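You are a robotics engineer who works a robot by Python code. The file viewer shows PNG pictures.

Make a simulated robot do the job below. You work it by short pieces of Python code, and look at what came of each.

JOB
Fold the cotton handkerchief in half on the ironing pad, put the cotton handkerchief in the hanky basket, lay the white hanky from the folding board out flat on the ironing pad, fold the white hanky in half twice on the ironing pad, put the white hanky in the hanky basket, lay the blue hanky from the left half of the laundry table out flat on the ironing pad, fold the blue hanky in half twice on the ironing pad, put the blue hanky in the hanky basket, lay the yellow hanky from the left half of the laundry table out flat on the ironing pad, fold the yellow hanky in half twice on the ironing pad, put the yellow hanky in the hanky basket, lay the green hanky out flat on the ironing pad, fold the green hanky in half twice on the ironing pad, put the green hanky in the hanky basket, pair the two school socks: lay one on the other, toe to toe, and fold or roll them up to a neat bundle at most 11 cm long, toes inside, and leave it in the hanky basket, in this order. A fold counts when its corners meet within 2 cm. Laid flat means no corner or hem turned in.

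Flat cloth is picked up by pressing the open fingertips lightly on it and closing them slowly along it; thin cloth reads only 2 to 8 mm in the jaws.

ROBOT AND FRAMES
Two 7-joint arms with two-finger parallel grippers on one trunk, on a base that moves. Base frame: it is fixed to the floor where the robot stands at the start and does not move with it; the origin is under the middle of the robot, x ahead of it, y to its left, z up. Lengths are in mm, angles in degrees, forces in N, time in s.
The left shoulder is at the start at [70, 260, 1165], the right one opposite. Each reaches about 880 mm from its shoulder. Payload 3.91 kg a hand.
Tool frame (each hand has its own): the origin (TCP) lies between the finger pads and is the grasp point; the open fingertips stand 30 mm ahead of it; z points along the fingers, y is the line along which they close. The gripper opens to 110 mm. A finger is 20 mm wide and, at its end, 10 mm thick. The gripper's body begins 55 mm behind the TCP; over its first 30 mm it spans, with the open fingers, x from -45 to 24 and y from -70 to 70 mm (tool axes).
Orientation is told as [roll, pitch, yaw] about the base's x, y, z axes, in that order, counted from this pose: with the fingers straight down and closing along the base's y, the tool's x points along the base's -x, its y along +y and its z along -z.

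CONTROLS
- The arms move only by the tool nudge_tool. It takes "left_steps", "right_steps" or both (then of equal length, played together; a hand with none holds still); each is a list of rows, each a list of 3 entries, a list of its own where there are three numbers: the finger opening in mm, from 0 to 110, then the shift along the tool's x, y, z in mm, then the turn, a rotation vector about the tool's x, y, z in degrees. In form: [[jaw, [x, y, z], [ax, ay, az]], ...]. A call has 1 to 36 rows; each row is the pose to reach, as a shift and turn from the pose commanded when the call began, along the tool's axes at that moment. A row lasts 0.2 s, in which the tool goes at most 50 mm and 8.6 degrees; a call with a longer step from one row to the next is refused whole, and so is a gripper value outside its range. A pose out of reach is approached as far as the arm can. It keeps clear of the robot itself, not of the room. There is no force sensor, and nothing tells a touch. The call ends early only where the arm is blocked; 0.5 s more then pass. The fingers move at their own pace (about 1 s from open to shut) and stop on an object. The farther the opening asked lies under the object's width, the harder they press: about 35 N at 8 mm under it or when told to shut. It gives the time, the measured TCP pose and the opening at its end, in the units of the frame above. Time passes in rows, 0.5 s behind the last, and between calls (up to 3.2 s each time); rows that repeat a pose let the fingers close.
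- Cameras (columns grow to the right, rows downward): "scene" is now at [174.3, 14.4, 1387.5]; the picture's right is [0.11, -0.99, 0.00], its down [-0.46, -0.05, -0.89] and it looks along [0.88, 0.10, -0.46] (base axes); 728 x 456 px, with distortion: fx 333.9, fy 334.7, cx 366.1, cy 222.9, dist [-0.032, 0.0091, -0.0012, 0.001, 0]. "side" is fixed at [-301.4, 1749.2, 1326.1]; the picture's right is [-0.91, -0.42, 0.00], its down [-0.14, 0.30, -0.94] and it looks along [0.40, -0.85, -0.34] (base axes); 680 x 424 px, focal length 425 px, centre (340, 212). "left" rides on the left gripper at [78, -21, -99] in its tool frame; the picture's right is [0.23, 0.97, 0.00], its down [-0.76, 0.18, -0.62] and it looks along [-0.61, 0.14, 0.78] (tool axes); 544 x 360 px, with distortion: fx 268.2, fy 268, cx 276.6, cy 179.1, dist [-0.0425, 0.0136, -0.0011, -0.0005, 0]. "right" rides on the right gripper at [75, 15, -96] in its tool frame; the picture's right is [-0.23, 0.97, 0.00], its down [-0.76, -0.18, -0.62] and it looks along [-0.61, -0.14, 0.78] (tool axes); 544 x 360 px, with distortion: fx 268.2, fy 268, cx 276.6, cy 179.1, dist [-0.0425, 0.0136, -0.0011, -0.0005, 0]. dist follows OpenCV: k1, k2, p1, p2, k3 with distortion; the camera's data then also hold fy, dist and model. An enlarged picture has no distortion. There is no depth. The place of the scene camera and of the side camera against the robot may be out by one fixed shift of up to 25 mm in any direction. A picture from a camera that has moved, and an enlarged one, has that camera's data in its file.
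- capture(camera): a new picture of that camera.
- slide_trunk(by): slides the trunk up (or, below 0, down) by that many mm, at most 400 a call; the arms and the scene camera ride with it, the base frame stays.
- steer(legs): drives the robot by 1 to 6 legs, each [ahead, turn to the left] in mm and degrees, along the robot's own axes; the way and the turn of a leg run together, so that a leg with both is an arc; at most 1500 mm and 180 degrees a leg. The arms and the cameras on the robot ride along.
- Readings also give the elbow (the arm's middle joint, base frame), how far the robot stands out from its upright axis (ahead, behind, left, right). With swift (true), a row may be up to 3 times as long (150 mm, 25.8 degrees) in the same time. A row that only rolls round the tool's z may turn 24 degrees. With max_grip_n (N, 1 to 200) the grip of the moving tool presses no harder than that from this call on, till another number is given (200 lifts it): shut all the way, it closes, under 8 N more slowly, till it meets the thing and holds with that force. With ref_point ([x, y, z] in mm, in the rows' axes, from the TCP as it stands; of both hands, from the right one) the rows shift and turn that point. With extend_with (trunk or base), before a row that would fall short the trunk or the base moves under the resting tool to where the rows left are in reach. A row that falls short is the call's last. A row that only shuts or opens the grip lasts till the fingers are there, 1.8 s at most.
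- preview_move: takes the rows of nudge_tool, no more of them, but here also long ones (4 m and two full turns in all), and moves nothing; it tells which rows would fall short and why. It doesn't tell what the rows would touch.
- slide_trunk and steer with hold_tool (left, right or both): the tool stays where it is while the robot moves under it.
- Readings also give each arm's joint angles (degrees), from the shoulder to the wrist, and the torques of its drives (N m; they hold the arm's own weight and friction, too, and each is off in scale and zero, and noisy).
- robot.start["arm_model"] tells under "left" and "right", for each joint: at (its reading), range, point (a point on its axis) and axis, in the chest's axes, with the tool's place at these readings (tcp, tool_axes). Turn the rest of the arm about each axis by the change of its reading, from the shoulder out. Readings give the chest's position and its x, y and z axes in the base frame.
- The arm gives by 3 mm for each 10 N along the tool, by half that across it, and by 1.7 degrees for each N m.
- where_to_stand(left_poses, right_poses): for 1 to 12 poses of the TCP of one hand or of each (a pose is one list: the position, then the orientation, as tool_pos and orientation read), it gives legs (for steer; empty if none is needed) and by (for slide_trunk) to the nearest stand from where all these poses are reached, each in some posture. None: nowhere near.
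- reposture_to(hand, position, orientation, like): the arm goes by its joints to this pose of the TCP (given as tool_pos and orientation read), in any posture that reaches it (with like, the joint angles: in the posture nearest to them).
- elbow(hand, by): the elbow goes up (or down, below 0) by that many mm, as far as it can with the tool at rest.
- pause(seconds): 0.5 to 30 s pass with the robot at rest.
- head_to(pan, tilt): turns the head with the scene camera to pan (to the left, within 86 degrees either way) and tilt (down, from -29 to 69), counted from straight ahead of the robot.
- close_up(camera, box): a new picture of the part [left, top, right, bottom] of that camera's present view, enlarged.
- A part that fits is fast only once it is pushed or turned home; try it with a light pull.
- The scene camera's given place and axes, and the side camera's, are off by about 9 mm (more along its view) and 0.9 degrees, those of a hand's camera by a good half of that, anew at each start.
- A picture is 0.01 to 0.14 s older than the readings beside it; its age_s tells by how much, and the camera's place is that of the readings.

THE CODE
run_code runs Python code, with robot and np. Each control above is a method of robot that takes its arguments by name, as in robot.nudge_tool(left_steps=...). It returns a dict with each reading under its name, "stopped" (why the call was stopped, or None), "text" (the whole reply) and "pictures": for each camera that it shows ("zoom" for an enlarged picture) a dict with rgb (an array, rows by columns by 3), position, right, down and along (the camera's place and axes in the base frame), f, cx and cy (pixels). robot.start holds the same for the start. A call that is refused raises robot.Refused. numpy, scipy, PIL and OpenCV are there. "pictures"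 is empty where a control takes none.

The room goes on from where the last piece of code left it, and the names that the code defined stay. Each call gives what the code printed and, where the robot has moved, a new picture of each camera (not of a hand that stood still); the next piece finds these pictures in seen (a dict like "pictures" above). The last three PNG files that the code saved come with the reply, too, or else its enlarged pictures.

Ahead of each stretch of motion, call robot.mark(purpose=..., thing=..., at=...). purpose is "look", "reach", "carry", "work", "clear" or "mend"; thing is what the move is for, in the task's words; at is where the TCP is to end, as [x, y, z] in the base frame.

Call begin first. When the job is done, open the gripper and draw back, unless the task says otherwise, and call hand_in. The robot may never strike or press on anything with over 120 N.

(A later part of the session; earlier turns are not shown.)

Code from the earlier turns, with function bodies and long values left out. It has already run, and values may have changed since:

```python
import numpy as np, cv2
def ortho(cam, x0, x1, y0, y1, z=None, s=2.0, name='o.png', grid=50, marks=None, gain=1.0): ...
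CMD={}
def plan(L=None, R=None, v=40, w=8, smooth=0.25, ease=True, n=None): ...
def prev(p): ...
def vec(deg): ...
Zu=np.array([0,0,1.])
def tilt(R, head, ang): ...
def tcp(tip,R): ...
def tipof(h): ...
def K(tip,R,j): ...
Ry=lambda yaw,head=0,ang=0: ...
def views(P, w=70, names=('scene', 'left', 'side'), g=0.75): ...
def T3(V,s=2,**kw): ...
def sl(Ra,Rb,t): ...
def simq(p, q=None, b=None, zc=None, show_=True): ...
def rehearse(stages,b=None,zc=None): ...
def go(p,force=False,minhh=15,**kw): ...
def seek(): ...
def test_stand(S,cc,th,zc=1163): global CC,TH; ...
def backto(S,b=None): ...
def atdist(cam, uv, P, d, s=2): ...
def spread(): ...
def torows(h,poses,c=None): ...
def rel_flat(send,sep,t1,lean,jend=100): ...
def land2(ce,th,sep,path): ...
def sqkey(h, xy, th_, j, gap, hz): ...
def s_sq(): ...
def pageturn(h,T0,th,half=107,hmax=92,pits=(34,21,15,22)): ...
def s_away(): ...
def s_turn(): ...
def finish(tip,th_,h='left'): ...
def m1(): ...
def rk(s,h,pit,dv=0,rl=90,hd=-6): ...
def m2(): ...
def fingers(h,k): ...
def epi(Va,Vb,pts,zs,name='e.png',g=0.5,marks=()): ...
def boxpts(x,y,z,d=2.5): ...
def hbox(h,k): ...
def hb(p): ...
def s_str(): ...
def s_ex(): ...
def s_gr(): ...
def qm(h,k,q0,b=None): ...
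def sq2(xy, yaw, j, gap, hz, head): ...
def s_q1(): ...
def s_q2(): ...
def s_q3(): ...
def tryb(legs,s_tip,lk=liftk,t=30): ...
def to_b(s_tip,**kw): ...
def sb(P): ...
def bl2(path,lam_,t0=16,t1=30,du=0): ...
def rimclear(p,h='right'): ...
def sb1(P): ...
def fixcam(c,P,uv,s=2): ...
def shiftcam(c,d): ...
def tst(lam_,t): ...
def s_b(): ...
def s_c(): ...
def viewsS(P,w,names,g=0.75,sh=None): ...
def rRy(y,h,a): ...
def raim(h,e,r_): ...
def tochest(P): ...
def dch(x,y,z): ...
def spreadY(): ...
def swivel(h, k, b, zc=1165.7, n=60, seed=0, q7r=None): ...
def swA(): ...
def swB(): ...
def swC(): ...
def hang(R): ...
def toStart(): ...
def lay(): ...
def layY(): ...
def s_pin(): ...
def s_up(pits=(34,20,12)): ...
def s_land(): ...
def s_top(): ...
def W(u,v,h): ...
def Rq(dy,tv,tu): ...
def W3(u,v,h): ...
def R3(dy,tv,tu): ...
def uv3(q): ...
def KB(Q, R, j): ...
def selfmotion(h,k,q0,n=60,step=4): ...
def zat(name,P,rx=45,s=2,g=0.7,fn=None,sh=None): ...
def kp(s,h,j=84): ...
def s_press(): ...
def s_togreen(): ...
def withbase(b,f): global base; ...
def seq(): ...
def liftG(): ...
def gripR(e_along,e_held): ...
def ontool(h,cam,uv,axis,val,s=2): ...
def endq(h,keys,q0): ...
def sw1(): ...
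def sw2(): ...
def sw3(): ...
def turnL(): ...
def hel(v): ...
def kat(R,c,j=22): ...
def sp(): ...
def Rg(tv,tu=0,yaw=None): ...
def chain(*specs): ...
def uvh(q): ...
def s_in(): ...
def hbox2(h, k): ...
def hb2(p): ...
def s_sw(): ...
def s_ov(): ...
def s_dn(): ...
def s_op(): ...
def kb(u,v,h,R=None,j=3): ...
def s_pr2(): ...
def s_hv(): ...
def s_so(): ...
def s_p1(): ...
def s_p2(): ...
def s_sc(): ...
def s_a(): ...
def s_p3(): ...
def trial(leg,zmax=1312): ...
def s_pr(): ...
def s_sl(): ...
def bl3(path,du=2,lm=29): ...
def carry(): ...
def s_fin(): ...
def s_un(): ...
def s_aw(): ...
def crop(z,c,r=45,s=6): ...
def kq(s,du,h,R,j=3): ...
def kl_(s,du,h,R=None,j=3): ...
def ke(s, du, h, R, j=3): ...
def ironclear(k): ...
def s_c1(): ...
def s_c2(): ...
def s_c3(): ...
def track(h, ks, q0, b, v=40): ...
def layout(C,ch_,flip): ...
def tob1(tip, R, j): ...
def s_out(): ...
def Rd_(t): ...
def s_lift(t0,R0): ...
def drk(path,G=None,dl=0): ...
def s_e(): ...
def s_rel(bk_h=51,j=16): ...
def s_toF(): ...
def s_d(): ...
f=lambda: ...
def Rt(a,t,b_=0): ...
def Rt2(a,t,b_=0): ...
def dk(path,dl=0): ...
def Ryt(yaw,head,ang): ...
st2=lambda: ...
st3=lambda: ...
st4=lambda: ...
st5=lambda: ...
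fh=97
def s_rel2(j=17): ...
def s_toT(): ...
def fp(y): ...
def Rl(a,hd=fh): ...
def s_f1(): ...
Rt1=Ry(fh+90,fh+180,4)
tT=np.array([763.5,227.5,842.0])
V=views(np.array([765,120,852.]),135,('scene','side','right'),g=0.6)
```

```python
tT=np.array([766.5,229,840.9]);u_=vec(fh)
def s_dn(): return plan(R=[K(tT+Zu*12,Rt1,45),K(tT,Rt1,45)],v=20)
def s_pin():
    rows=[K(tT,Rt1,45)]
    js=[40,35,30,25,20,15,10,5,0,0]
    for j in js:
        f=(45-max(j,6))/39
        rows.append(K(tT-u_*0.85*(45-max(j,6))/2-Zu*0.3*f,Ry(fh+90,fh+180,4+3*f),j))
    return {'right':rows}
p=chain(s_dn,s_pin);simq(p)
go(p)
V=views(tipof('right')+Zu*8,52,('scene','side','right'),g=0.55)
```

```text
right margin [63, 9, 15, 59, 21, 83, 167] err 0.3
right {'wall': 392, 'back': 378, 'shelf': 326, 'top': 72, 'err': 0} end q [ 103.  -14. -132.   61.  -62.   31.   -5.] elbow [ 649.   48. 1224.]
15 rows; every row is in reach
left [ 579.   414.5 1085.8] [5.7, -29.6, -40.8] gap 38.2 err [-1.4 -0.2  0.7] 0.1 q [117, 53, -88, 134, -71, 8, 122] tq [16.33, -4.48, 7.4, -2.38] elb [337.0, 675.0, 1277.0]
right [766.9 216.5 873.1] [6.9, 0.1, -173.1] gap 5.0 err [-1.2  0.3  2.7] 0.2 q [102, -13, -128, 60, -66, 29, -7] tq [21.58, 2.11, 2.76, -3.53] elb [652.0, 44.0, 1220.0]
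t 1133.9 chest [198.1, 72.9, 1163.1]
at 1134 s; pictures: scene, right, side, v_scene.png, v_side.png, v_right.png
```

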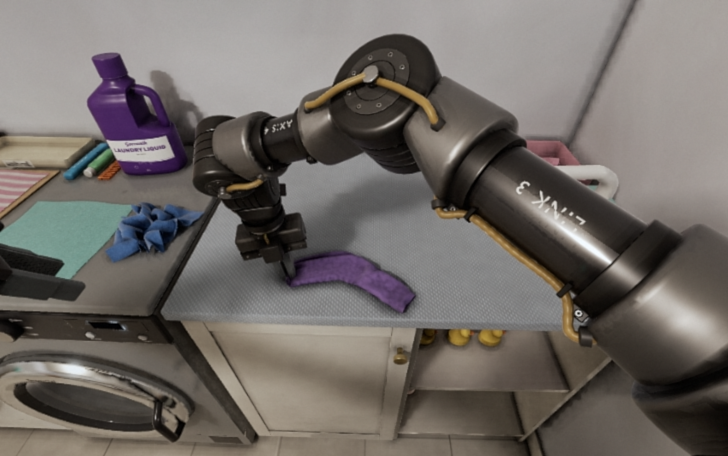

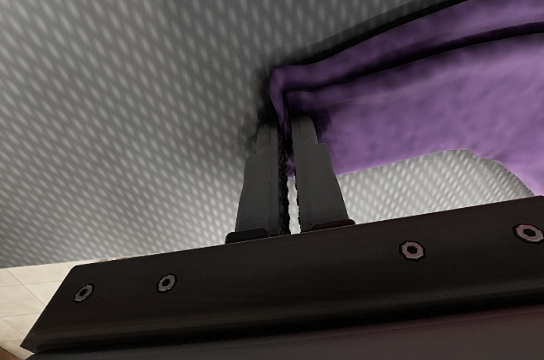

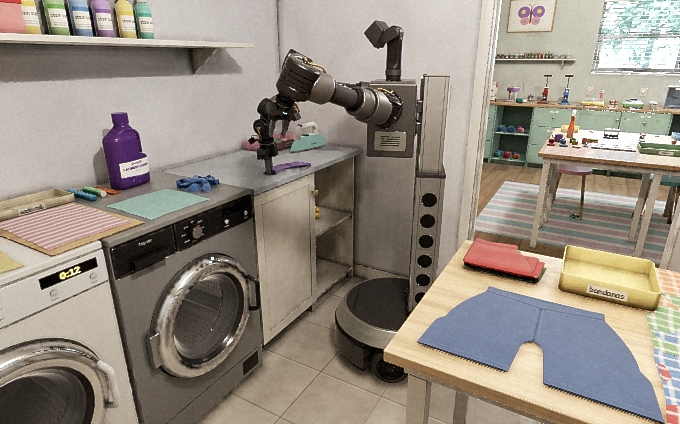

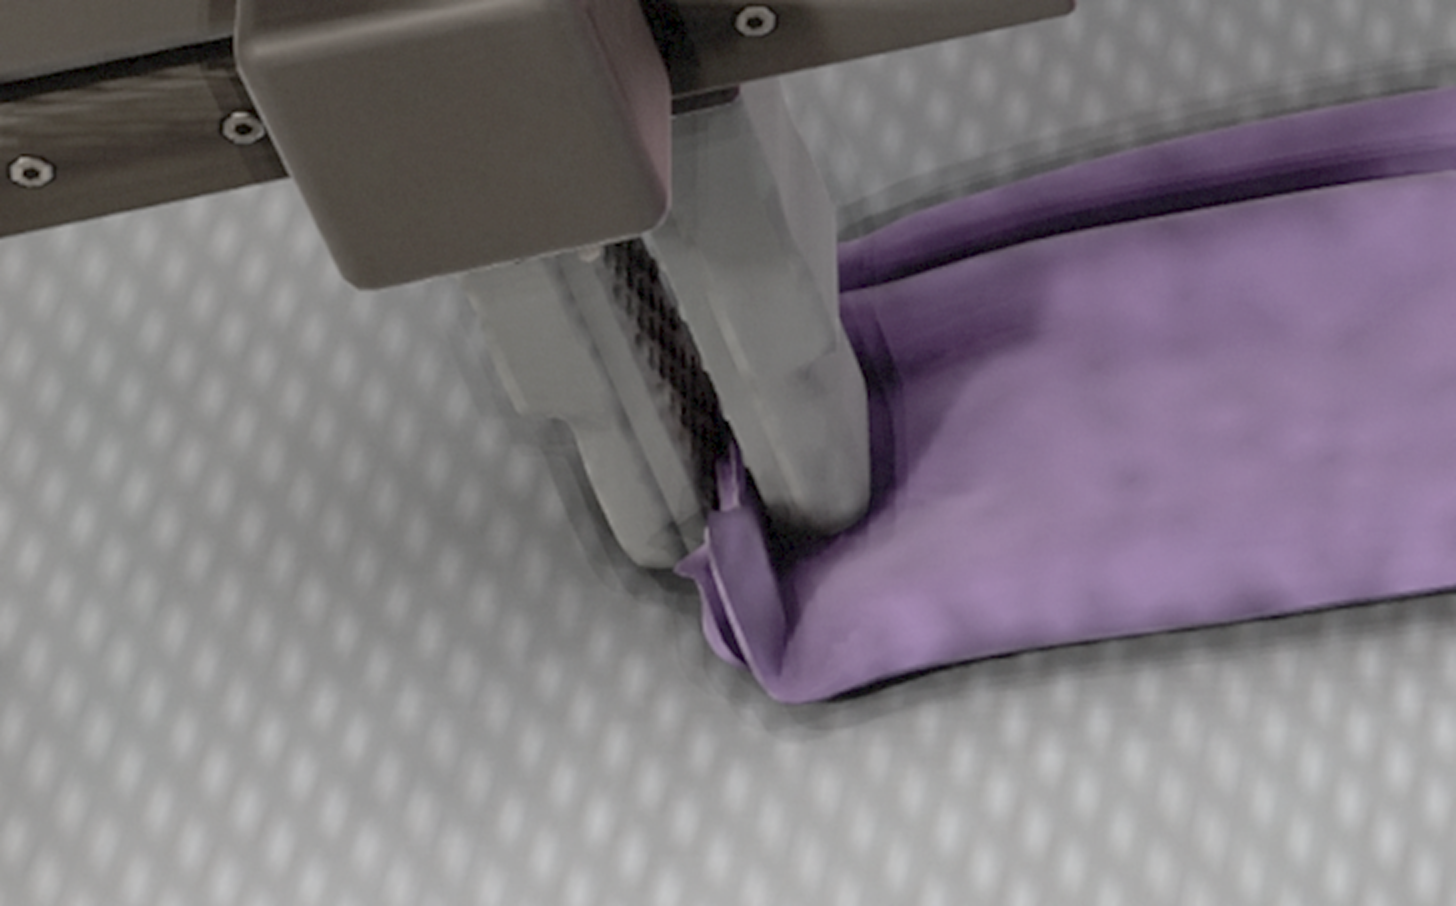

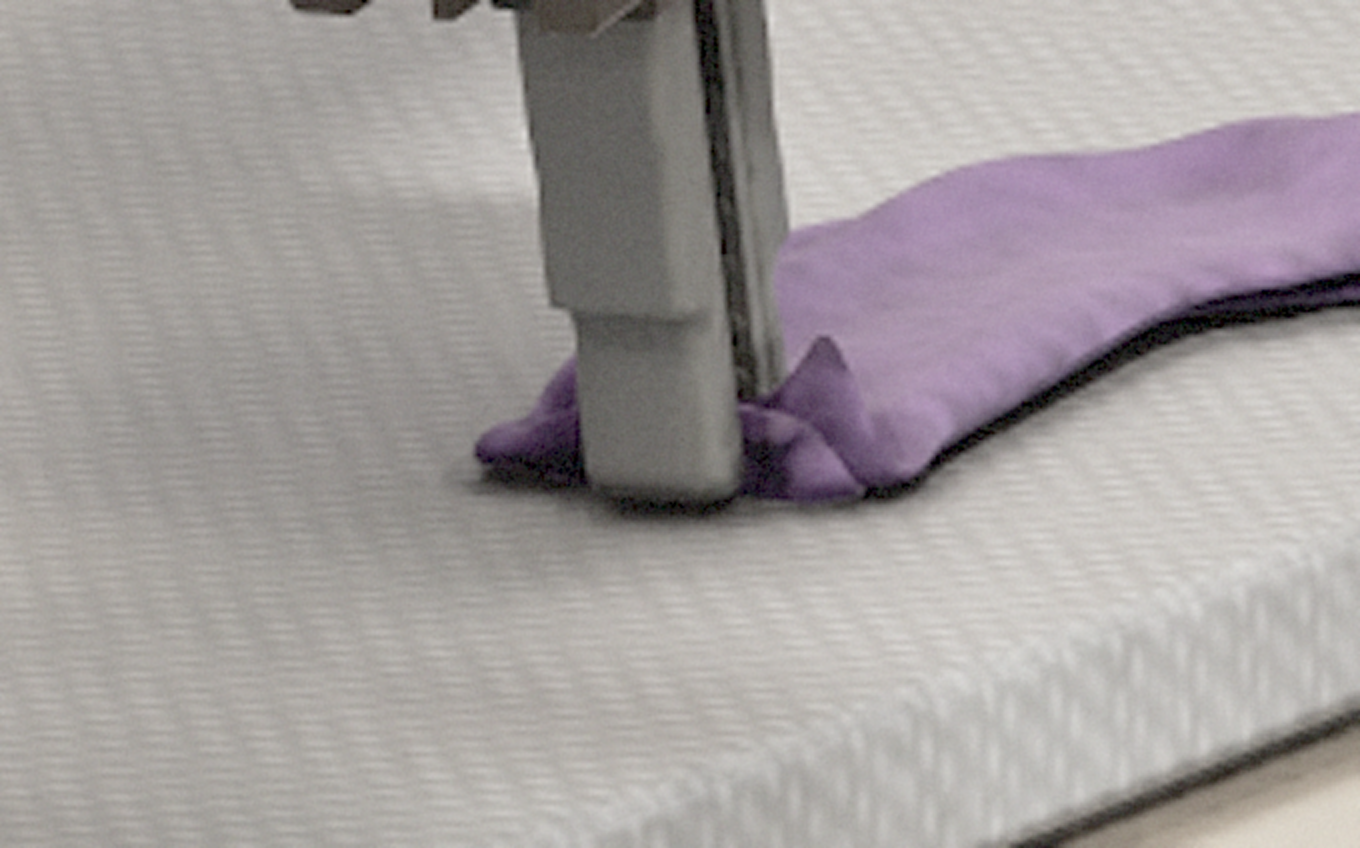

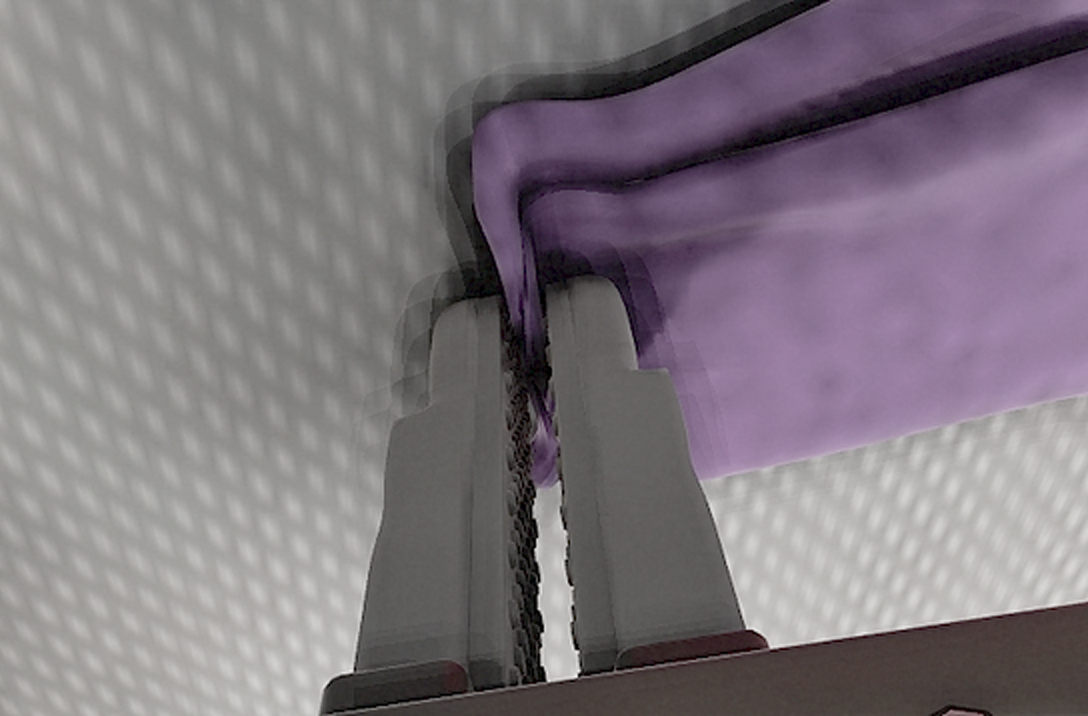

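```python
def fp(y): return np.array([767.5+(227.5-y)*0.123,y,0.])
def s_f1(): return plan(R=[K(fp(211)+Zu*856,Rl(0),0),K(fp(202)+Zu*874,Rl(12),0),K(fp(185)+Zu*884,Rl(27),0),K(fp(166)+Zu*880,Rl(41),0),K(fp(154)+Zu*867,Rl(50),0)],v=12,w=6)
rehearse([('f1',s_f1)])
robot.mark(purpose='work',thing='school socks: first turn of the roll, toes in',at=[float(x) for x in s_f1()['right'][-1][0].round(0)])
go(s_f1())
V=views(np.array([775,160,858.]),60,('scene','side','right'),g=0.55)
```

```text
f1 12 rows, hh 189
right {'wall': 189, 'back': 342, 'shelf': 269, 'top': 24, 'err': 0} end q [  87.   37. -108.   96.  -24.   15.  -19.] elbow [ 697. -272. 1139.]
   right margin [67, 13, 21, 48, 19, 88, 153] err 0.2
right {'wall': 189, 'back': 342, 'shelf': 269, 'top': 24, 'err': 0} end q [  87.   37. -108.   96.  -24.   15.  -19.] elbow [ 697. -272. 1139.]
12 rows; every row is in reach
left [ 579.6  414.4 1085.5] [5.7, -29.6, -40.8] gap 38.2 err [-0.8 -0.3  0.4] 0.1 q [117, 53, -88, 134, -71, 8, 122] tq [16.44, -4.09, 7.55, -2.51] elb [337.0, 676.0, 1278.0]
right [778.8 130.6 886.9] [-50.0, 0.1, -173.1] gap 4.6 err [-0.5 -0.6  0.6] 0.1 q [88, 38, -108, 96, -24, 15, -18] tq [21.79, -0.04, 8.27, -0.55] elb [698.0, -272.0, 1141.0]
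t 1136.8 chest [198.7, 72.8, 1163.7]
at 1137 s; pictures: scene, right, side, v_scene.png, v_side.png, v_right.png
```

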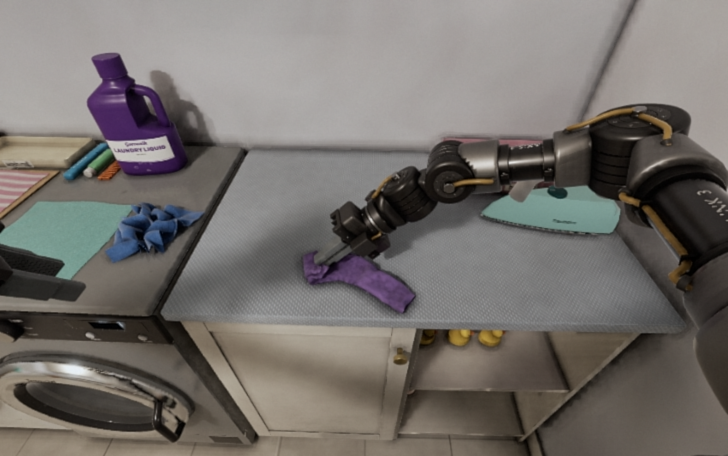

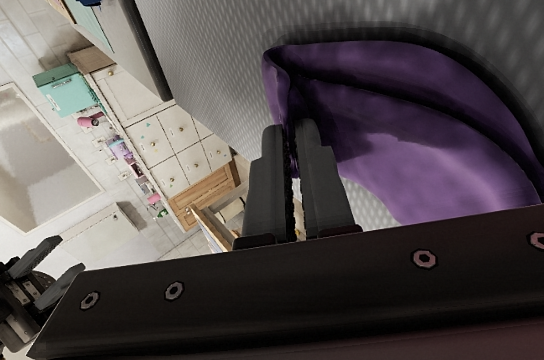

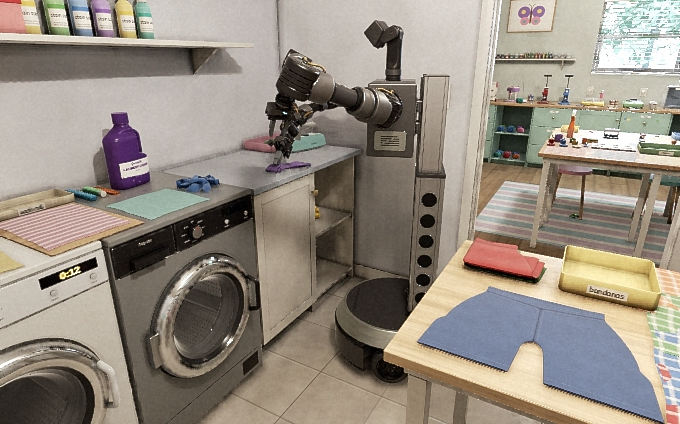

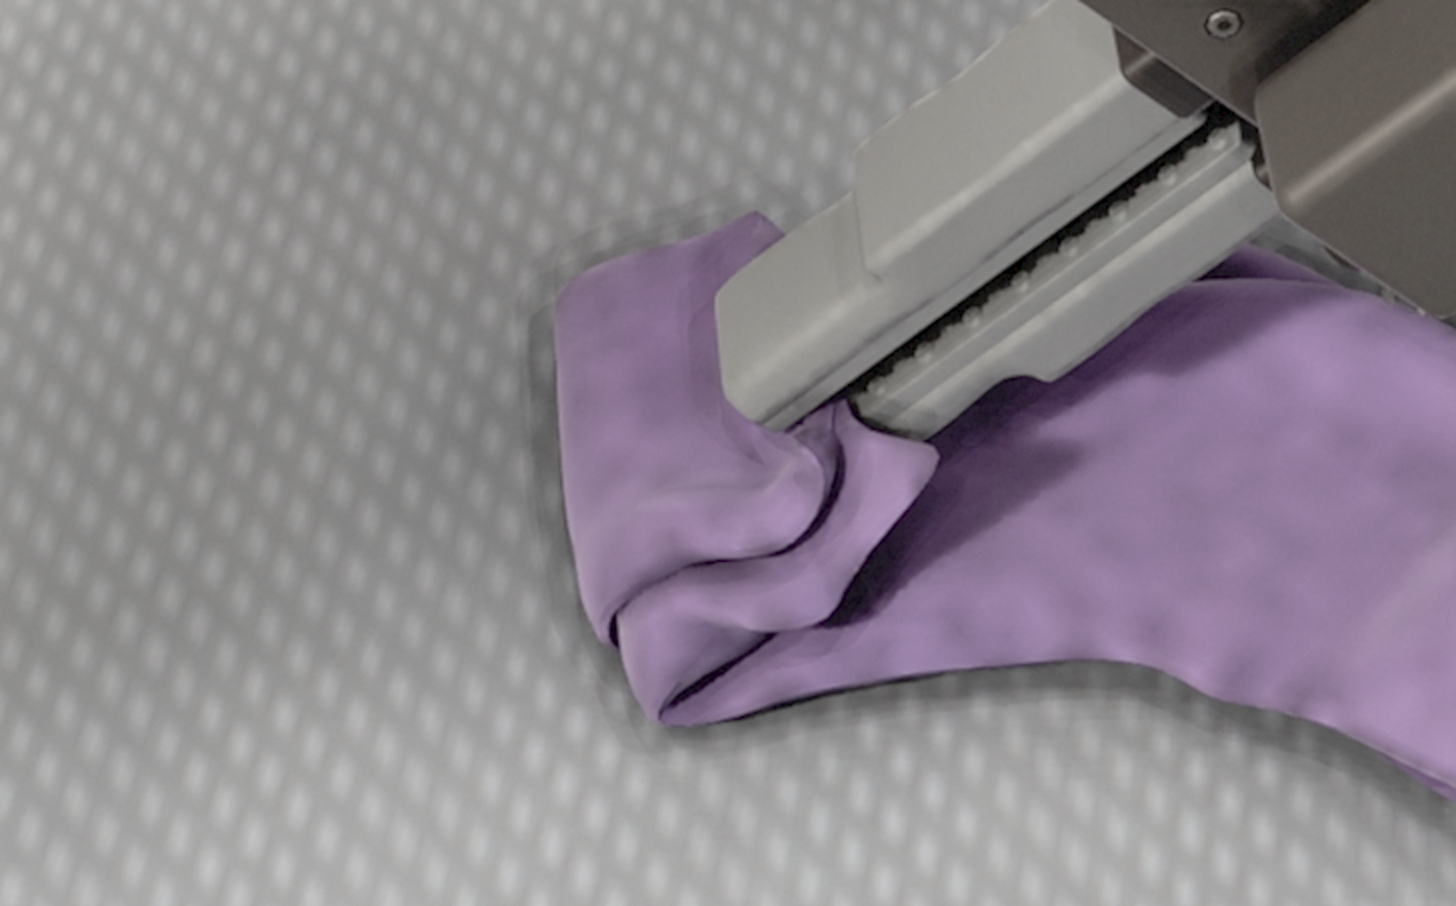

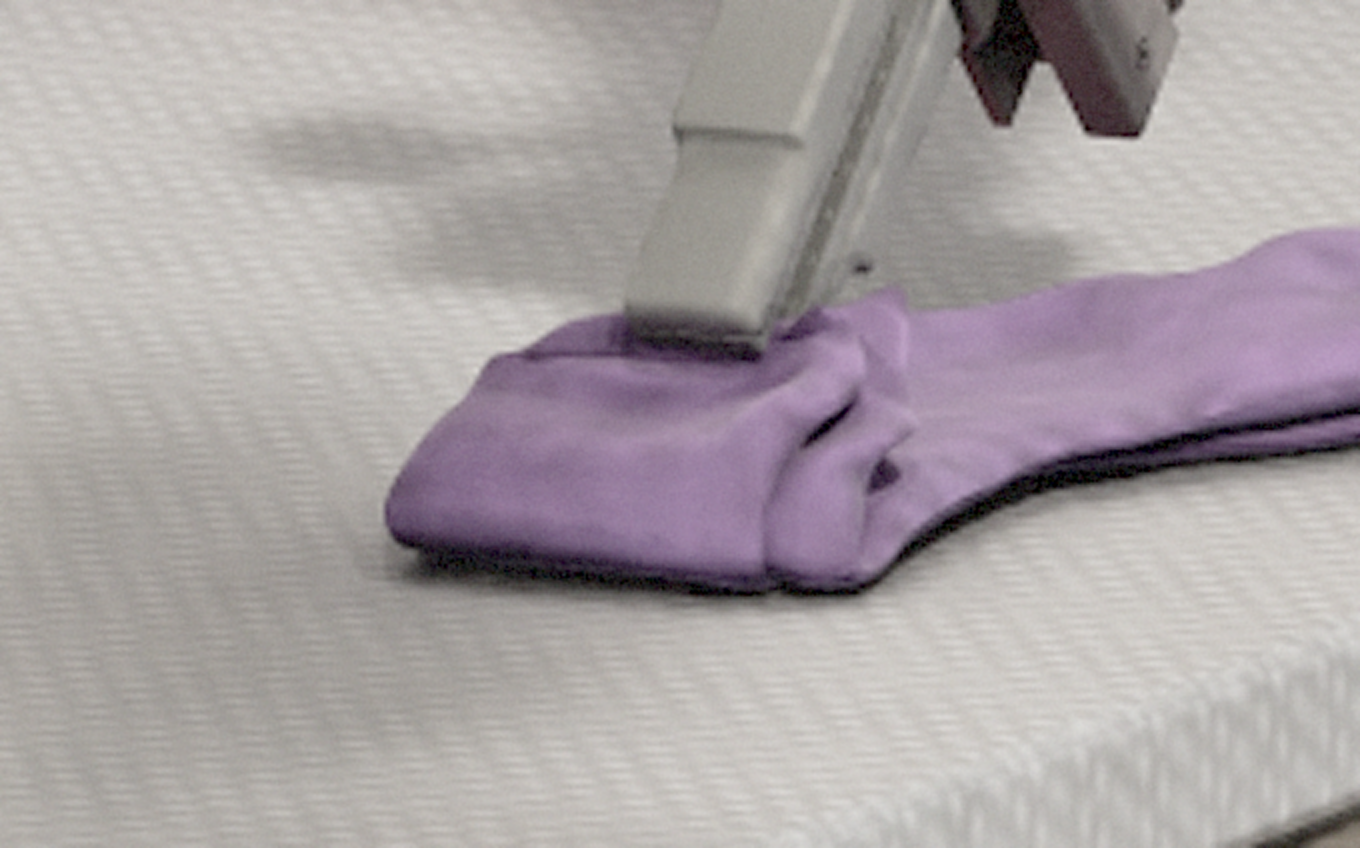

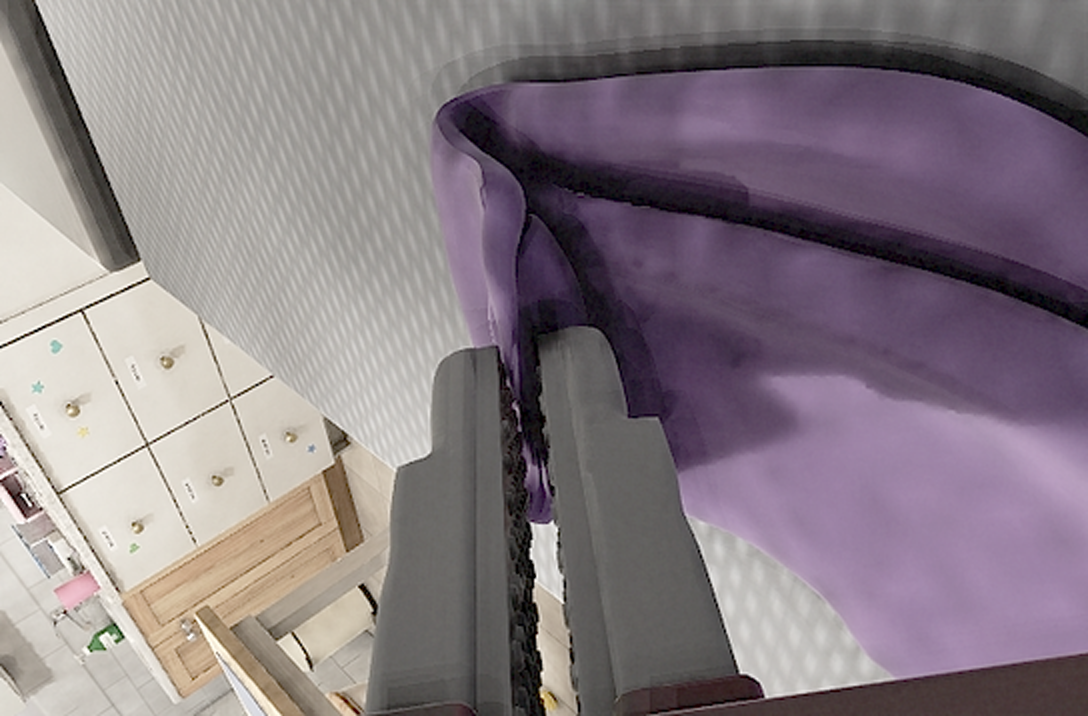

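```python
def s_rel3(hd,j=17):
    P,R=CMD['right'];n=R[:,1]*np.sign(R[2,1]);P1=P+n*(j/2-2.3);bk=-vec(hd)
    return {'right':[(P1,R,j),(P1+bk*5+Zu*1,R,j),(P1+bk*13+Zu*3,R,j),(P1+bk*23+Zu*4,R,j),(P1+bk*33+Zu*5,R,j)]}
p=s_rel3(fh);print([hbox2('right',k)[:,2].min().round(1) for k in p['right']])
robot.mark(purpose='clear',thing='toes of both school socks',at=[float(x) for x in p['right'][-1][0].round(0)])
go(p)
V=views(np.array([775,150,858.]),60,('scene','side','right'),g=0.55)
```

```text
[np.float64(857.6), np.float64(858.6), np.float64(860.6), np.float64(861.6), np.float64(862.6)]
right {'wall': 165, 'back': 336, 'shelf': 319, 'top': 29, 'err': 0} end q [  89.   41. -109.   97.  -24.   17.  -19.] elbow [ 690. -295. 1149.]
5 rows; every row is in reach
left [ 579.7  414.4 1085.5] [5.7, -29.6, -40.7] gap 38.2 err [-0.7 -0.3  0.4] 0.1 q [117, 53, -88, 134, -71, 8, 122] tq [16.71, -4.32, 7.37, -1.98] elb [337.0, 676.0, 1278.0]
right [782.3 102.  896.6] [-50.0, 0.1, -173.1] gap 16.6 err [-0.6 -0.4  0.6] 0.1 q [89, 41, -108, 98, -25, 17, -20] tq [21.54, -0.52, 8.28, -0.4] elb [690.0, -297.0, 1148.0]
t 1138.4 chest [198.8, 72.8, 1163.7]
at 1139 s; pictures: scene, right, side, v_scene.png, v_side.png, v_right.png
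```

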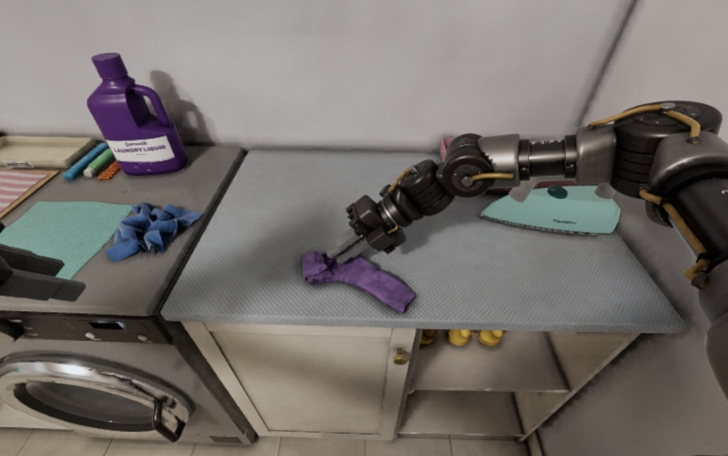

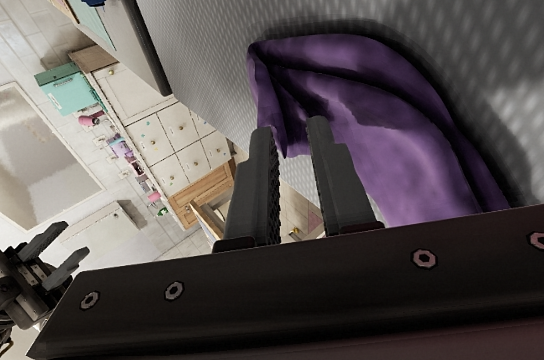

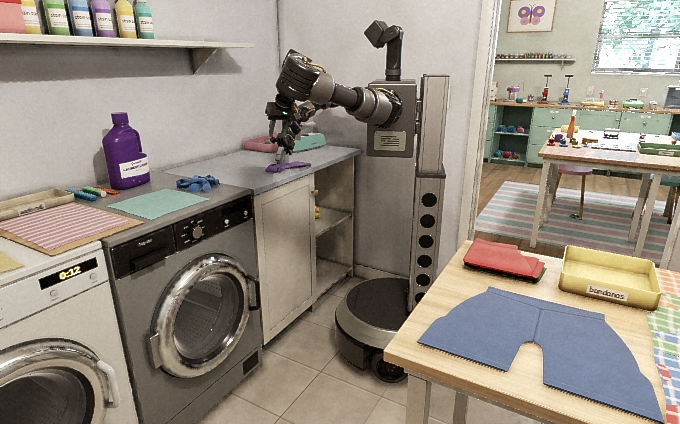

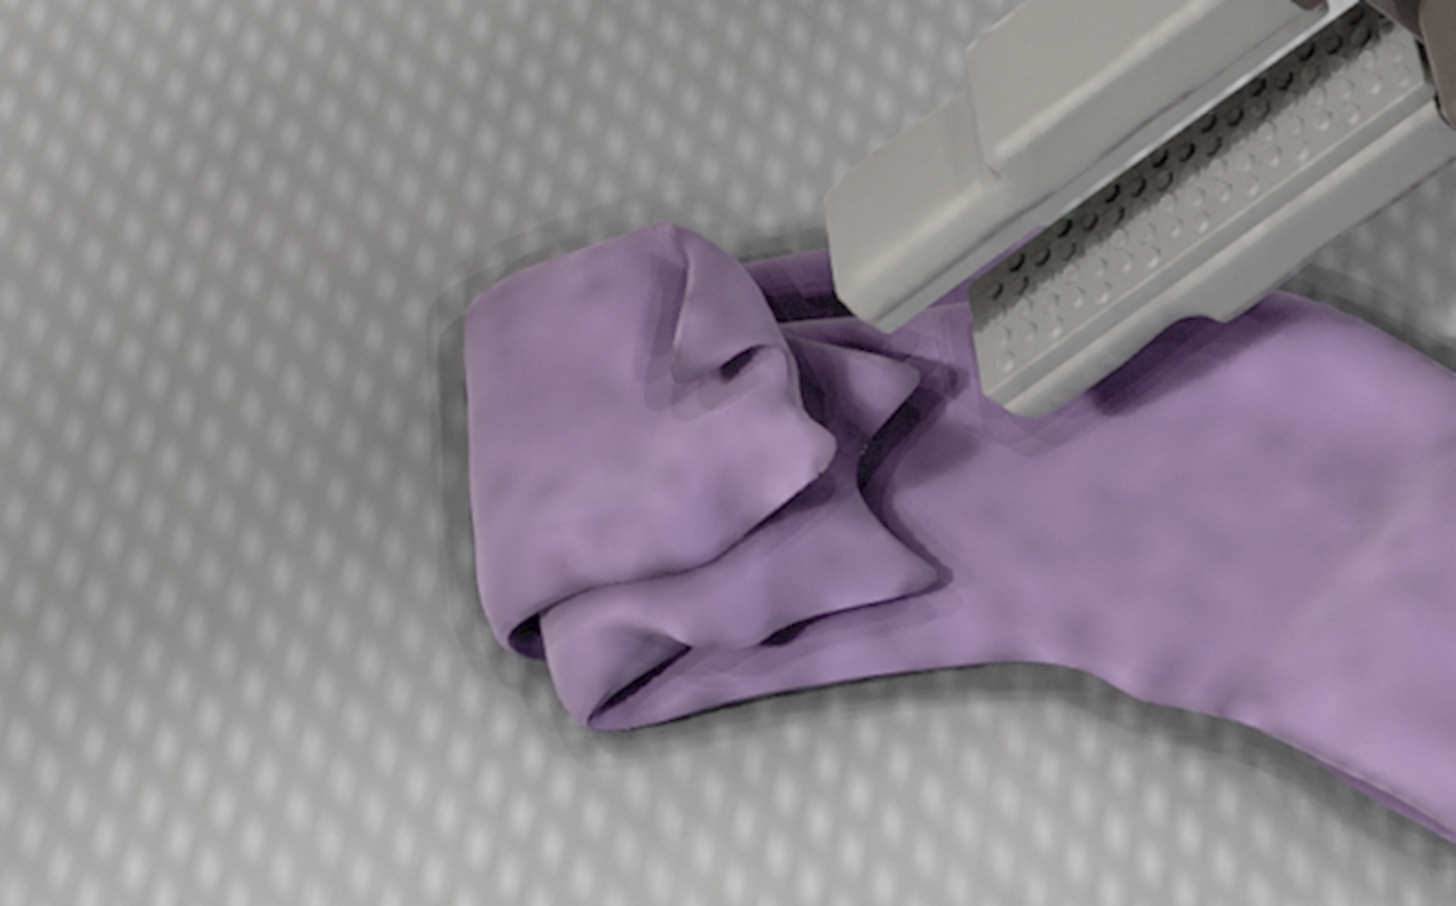

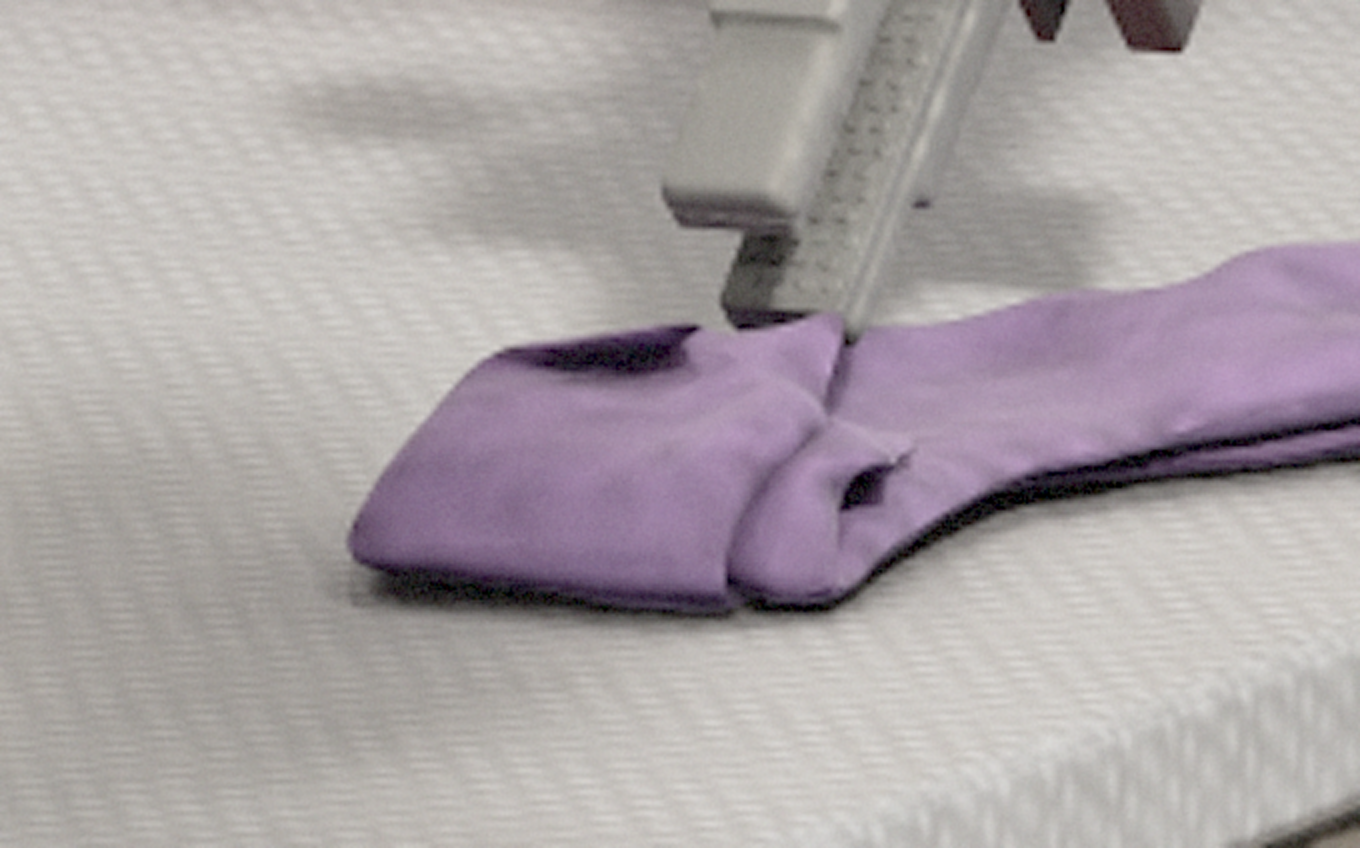

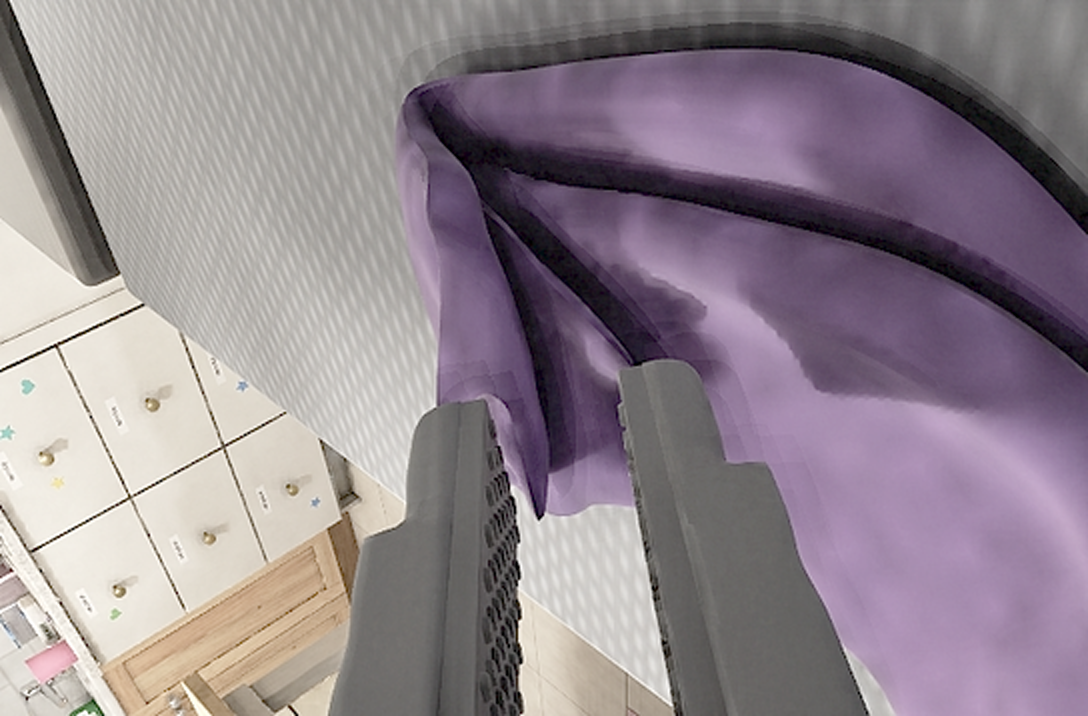

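```python
for nm,kw in[('N loop far',dict(scene=(470,303),side=(352,540),right=(405,100))),('N loop near',dict(scene=(510,638),side=(728,590))),('F loop near',dict(scene=(589,722),side=(835,595))),('N horn',dict(scene=(836,445),side=(843,316),right=(541,520))),('F near horn',dict(scene=(937,575),side=(913,447))),('N flap far',dict(scene=(668,225),side=(497,353)))]:
    q,e=T3(V,**kw);print(nm,q.round(0),e)
Z=views(np.array([760,90,852.]),115,('scene','left'),g=0.6)
raw=ortho(Z['scene'],660,840,-50,210,z=850,s=5,name='o.png',grid=50,gain=1.25)
```

```text
N loop far [810. 188. 850.] [1.3, 1.2, 1.2]
N loop near [755. 179. 846.] [1.6, 1.6]
F loop near [743. 168. 843.] [1.1, 1.1]
N horn [760. 135. 875.] [0.8, 0.6, 0.2]
F near horn [757. 124. 854.] [0.6, 0.6]
N flap far [804. 159. 870.] [0.6, 0.6]
at 1139 s; pictures: v_scene.png, v_left.png, o.png
```

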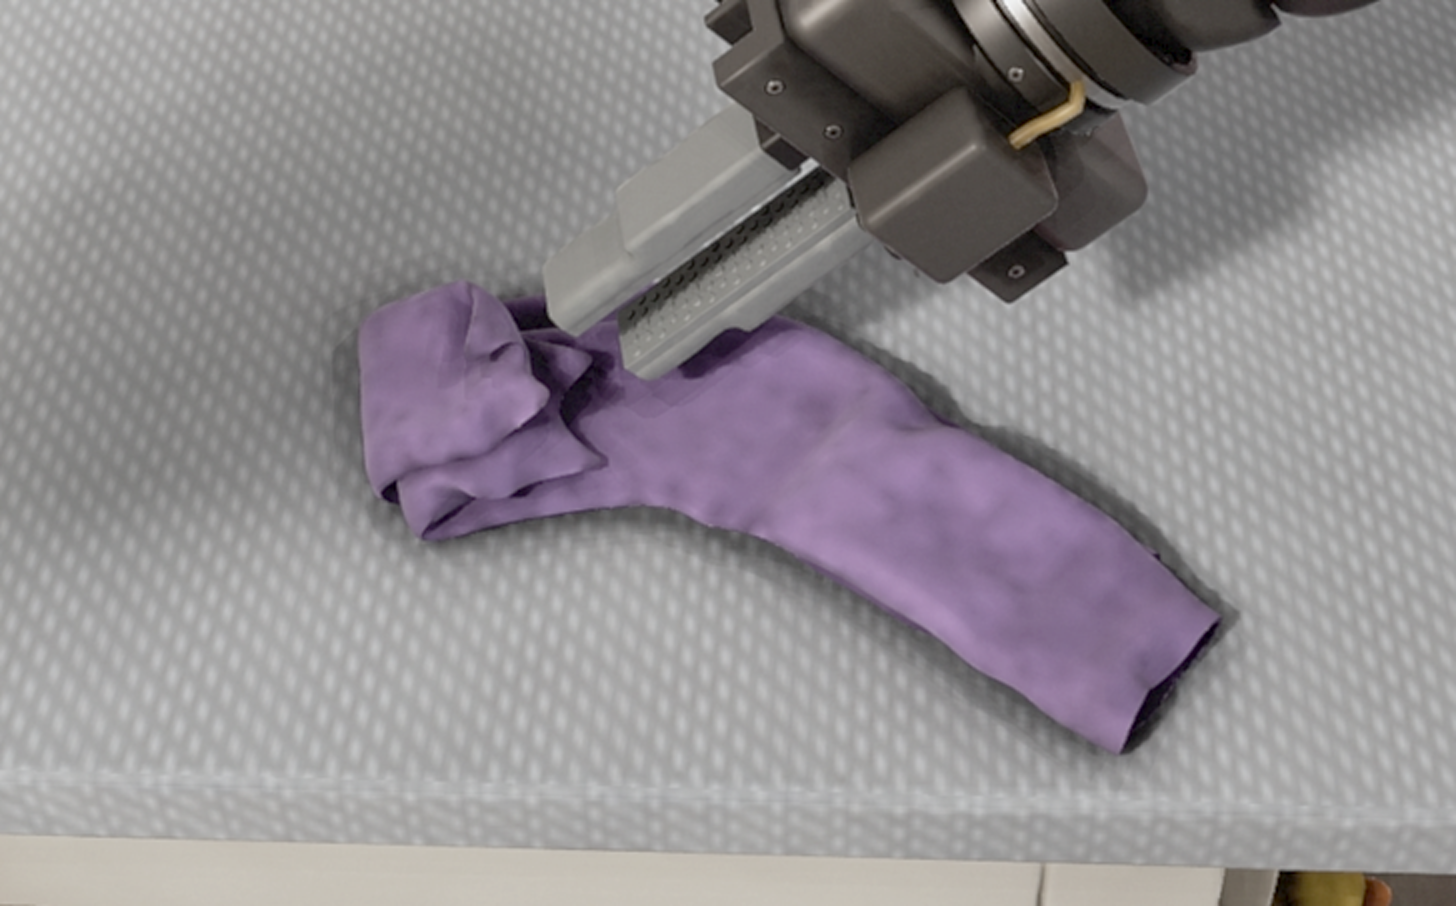

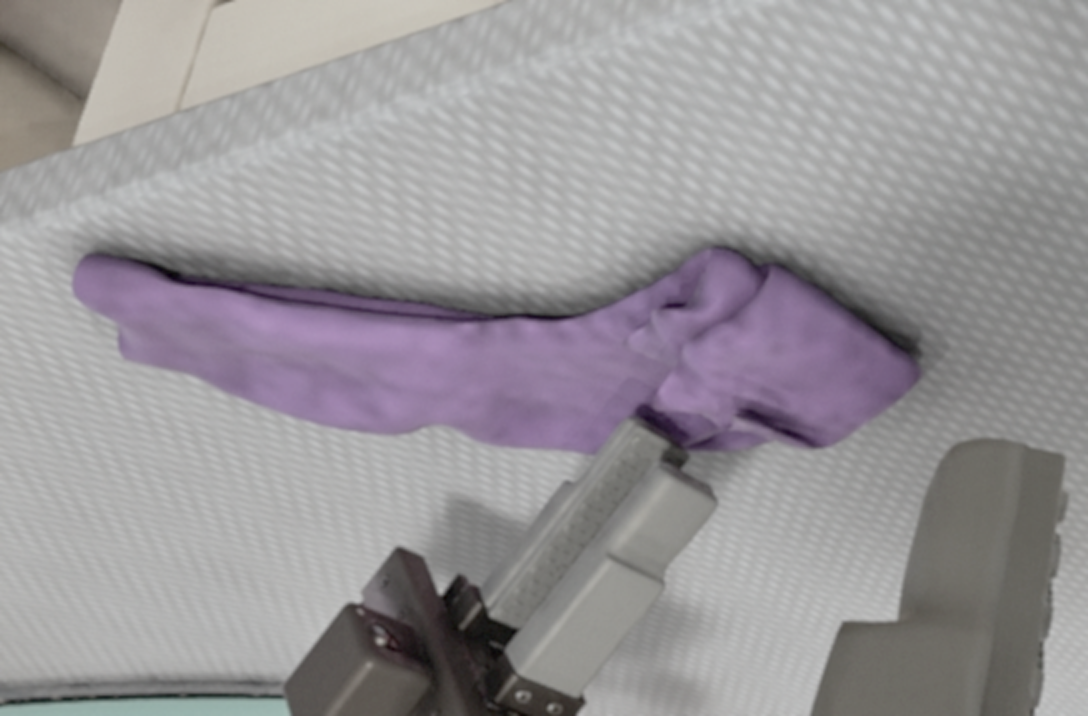

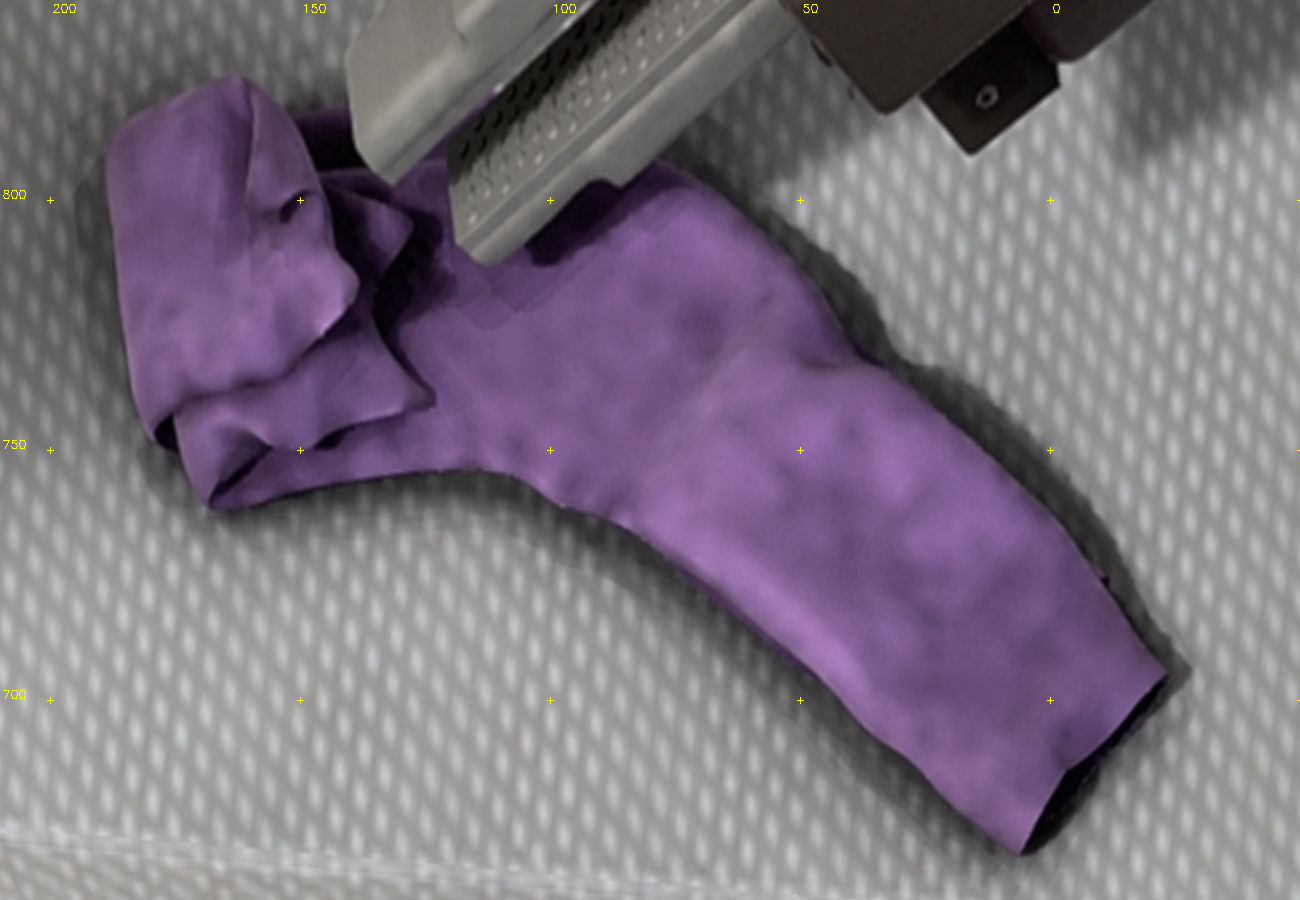

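```python
from scipy.spatial import ConvexHull
from scipy.spatial.distance import pdist
pF=np.array([(738,168),(743,145),(746,120),(745,106),(738,95),(734,83),(715,58),(695,36),(669,4),(705,-25),(724,-11),(748,10),(768,37),(790,55),(805,75),(809,95),(805,140),(800,180)],float)
pN=np.array([(752,180),(755,140),(754,122),(738,90),(712,52),(688,16),(724,-11),(760,27),(790,62),(812,85),(821,112),(817,150),(810,189)],float)
def fillp(poly,st=1.5):
    g=np.stack(np.meshgrid(np.arange(650,840,st),np.arange(-40,200,st)),-1).reshape(-1,2)
    c=poly.astype(np.float32).reshape(-1,1,2)
    return np.array([q for q in g if cv2.pointPolygonTest(c,(float(q[0]),float(q[1])),False)>=0])
PTS_=np.vstack([fillp(pF),fillp(pN)])
def v2(a): return np.array([np.cos(np.radians(a)),np.sin(np.radians(a))])
def foldsim(y2,n2,dn3,gap=10,draw=None):
    # n2: heading of the fold's normal (pointing to the toe side)
    P=PTS_.copy();n=v2(n2);d=(P-np.array([780,y2]))@n;m=d>0;P[m]-=2*d[m,None]*n;P2=P.copy()
    n3h=2*n2-100+dn3;n3=v2(n3h);lim=np.percentile(P[m]@n3,0.5)-gap
    d=P@n3-lim;m3=d>0;P[m3]-=2*d[m3,None]*n3
    keep=P[(P@n3<lim-3)];h=keep[ConvexHull(keep).vertices];c=keep-keep.mean(0);vt=np.linalg.svd(c,full_matrices=False)[2]
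    return round(pdist(h).max()),np.ptp(c@vt.T,axis=0).round(0),np.round([np.ptp(keep@n3),np.ptp(keep@v2(n3h+90))]),P2,P,m,m3
for y2 in(108,114,120,126):
    for n2 in(68,74,80,86):
        print(y2,n2,[ (dn,)+tuple(np.array(x).tolist() for x in foldsim(y2,n2,dn)[:3]) for dn in(-8,0,8)])
```

```text
108 68 [(-8, 116, [110.0, 100.0], [103.0, 110.0]), (0, 110, [103.0, 99.0], [100.0, 95.0]), (8, 107, [98.0, 88.0], [98.0, 87.0])]
108 74 [(-8, 105, [103.0, 83.0], [100.0, 84.0]), (0, 107, [98.0, 76.0], [97.0, 75.0]), (8, 113, [106.0, 80.0], [95.0, 79.0])]
108 80 [(-8, 110, [103.0, 89.0], [97.0, 83.0]), (0, 115, [113.0, 98.0], [94.0, 87.0]), (8, 124, [123.0, 101.0], [91.0, 103.0])]
108 86 [(-8, 120, [120.0, 109.0], [94.0, 106.0]), (0, 128, [128.0, 104.0], [90.0, 116.0]), (8, 141, [141.0, 99.0], [87.0, 130.0])]
114 68 [(-8, 116, [112.0, 102.0], [100.0, 115.0]), (0, 109, [101.0, 105.0], [96.0, 100.0]), (8, 103, [93.0, 96.0], [93.0, 91.0])]
114 74 [(-8, 101, [98.0, 94.0], [96.0, 89.0]), (0, 103, [92.0, 78.0], [92.0, 78.0]), (8, 106, [98.0, 78.0], [89.0, 82.0])]
114 80 [(-8, 105, [97.0, 85.0], [93.0, 81.0]), (0, 108, [104.0, 97.0], [88.0, 83.0]), (8, 116, [116.0, 104.0], [85.0, 100.0])]
114 86 [(-8, 113, [113.0, 111.0], [89.0, 101.0]), (0, 122, [118.0, 101.0], [85.0, 113.0]), (8, 134, [131.0, 93.0], [81.0, 128.0])]
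120 68 [(-8, 126, [117.0, 100.0], [95.0, 121.0]), (0, 118, [109.0, 98.0], [91.0, 106.0]), (8, 106, [92.0, 106.0], [88.0, 96.0])]
120 74 [(-8, 107, [94.0, 105.0], [92.0, 94.0]), (0, 100, [88.0, 83.0], [88.0, 83.0]), (8, 102, [85.0, 85.0], [84.0, 85.0])]
120 80 [(-8, 100, [89.0, 80.0], [88.0, 79.0]), (0, 105, [87.0, 82.0], [87.0, 82.0]), (8, 111, [105.0, 103.0], [84.0, 100.0])]
120 86 [(-8, 115, [97.0, 109.0], [87.0, 97.0]), (0, 124, [108.0, 90.0], [84.0, 110.0]), (8, 129, [128.0, 90.0], [77.0, 128.0])]
126 68 [(-8, 135, [121.0, 92.0], [91.0, 127.0]), (0, 127, [114.0, 91.0], [90.0, 112.0]), (8, 115, [109.0, 99.0], [92.0, 100.0])]
126 74 [(-8, 118, [118.0, 96.0], [93.0, 99.0]), (0, 109, [97.0, 91.0], [94.0, 88.0]), (8, 111, [101.0, 92.0], [95.0, 89.0])]
126 80 [(-8, 110, [95.0, 83.0], [95.0, 83.0]), (0, 116, [107.0, 88.0], [98.0, 82.0]), (8, 121, [120.0, 101.0], [95.0, 100.0])]
126 86 [(-8, 120, [116.0, 90.0], [98.0, 92.0]), (0, 128, [127.0, 99.0], [96.0, 109.0]), (8, 133, [129.0, 86.0], [88.0, 128.0])]
at 1139 s; pictures: none, as the robot has not moved
```

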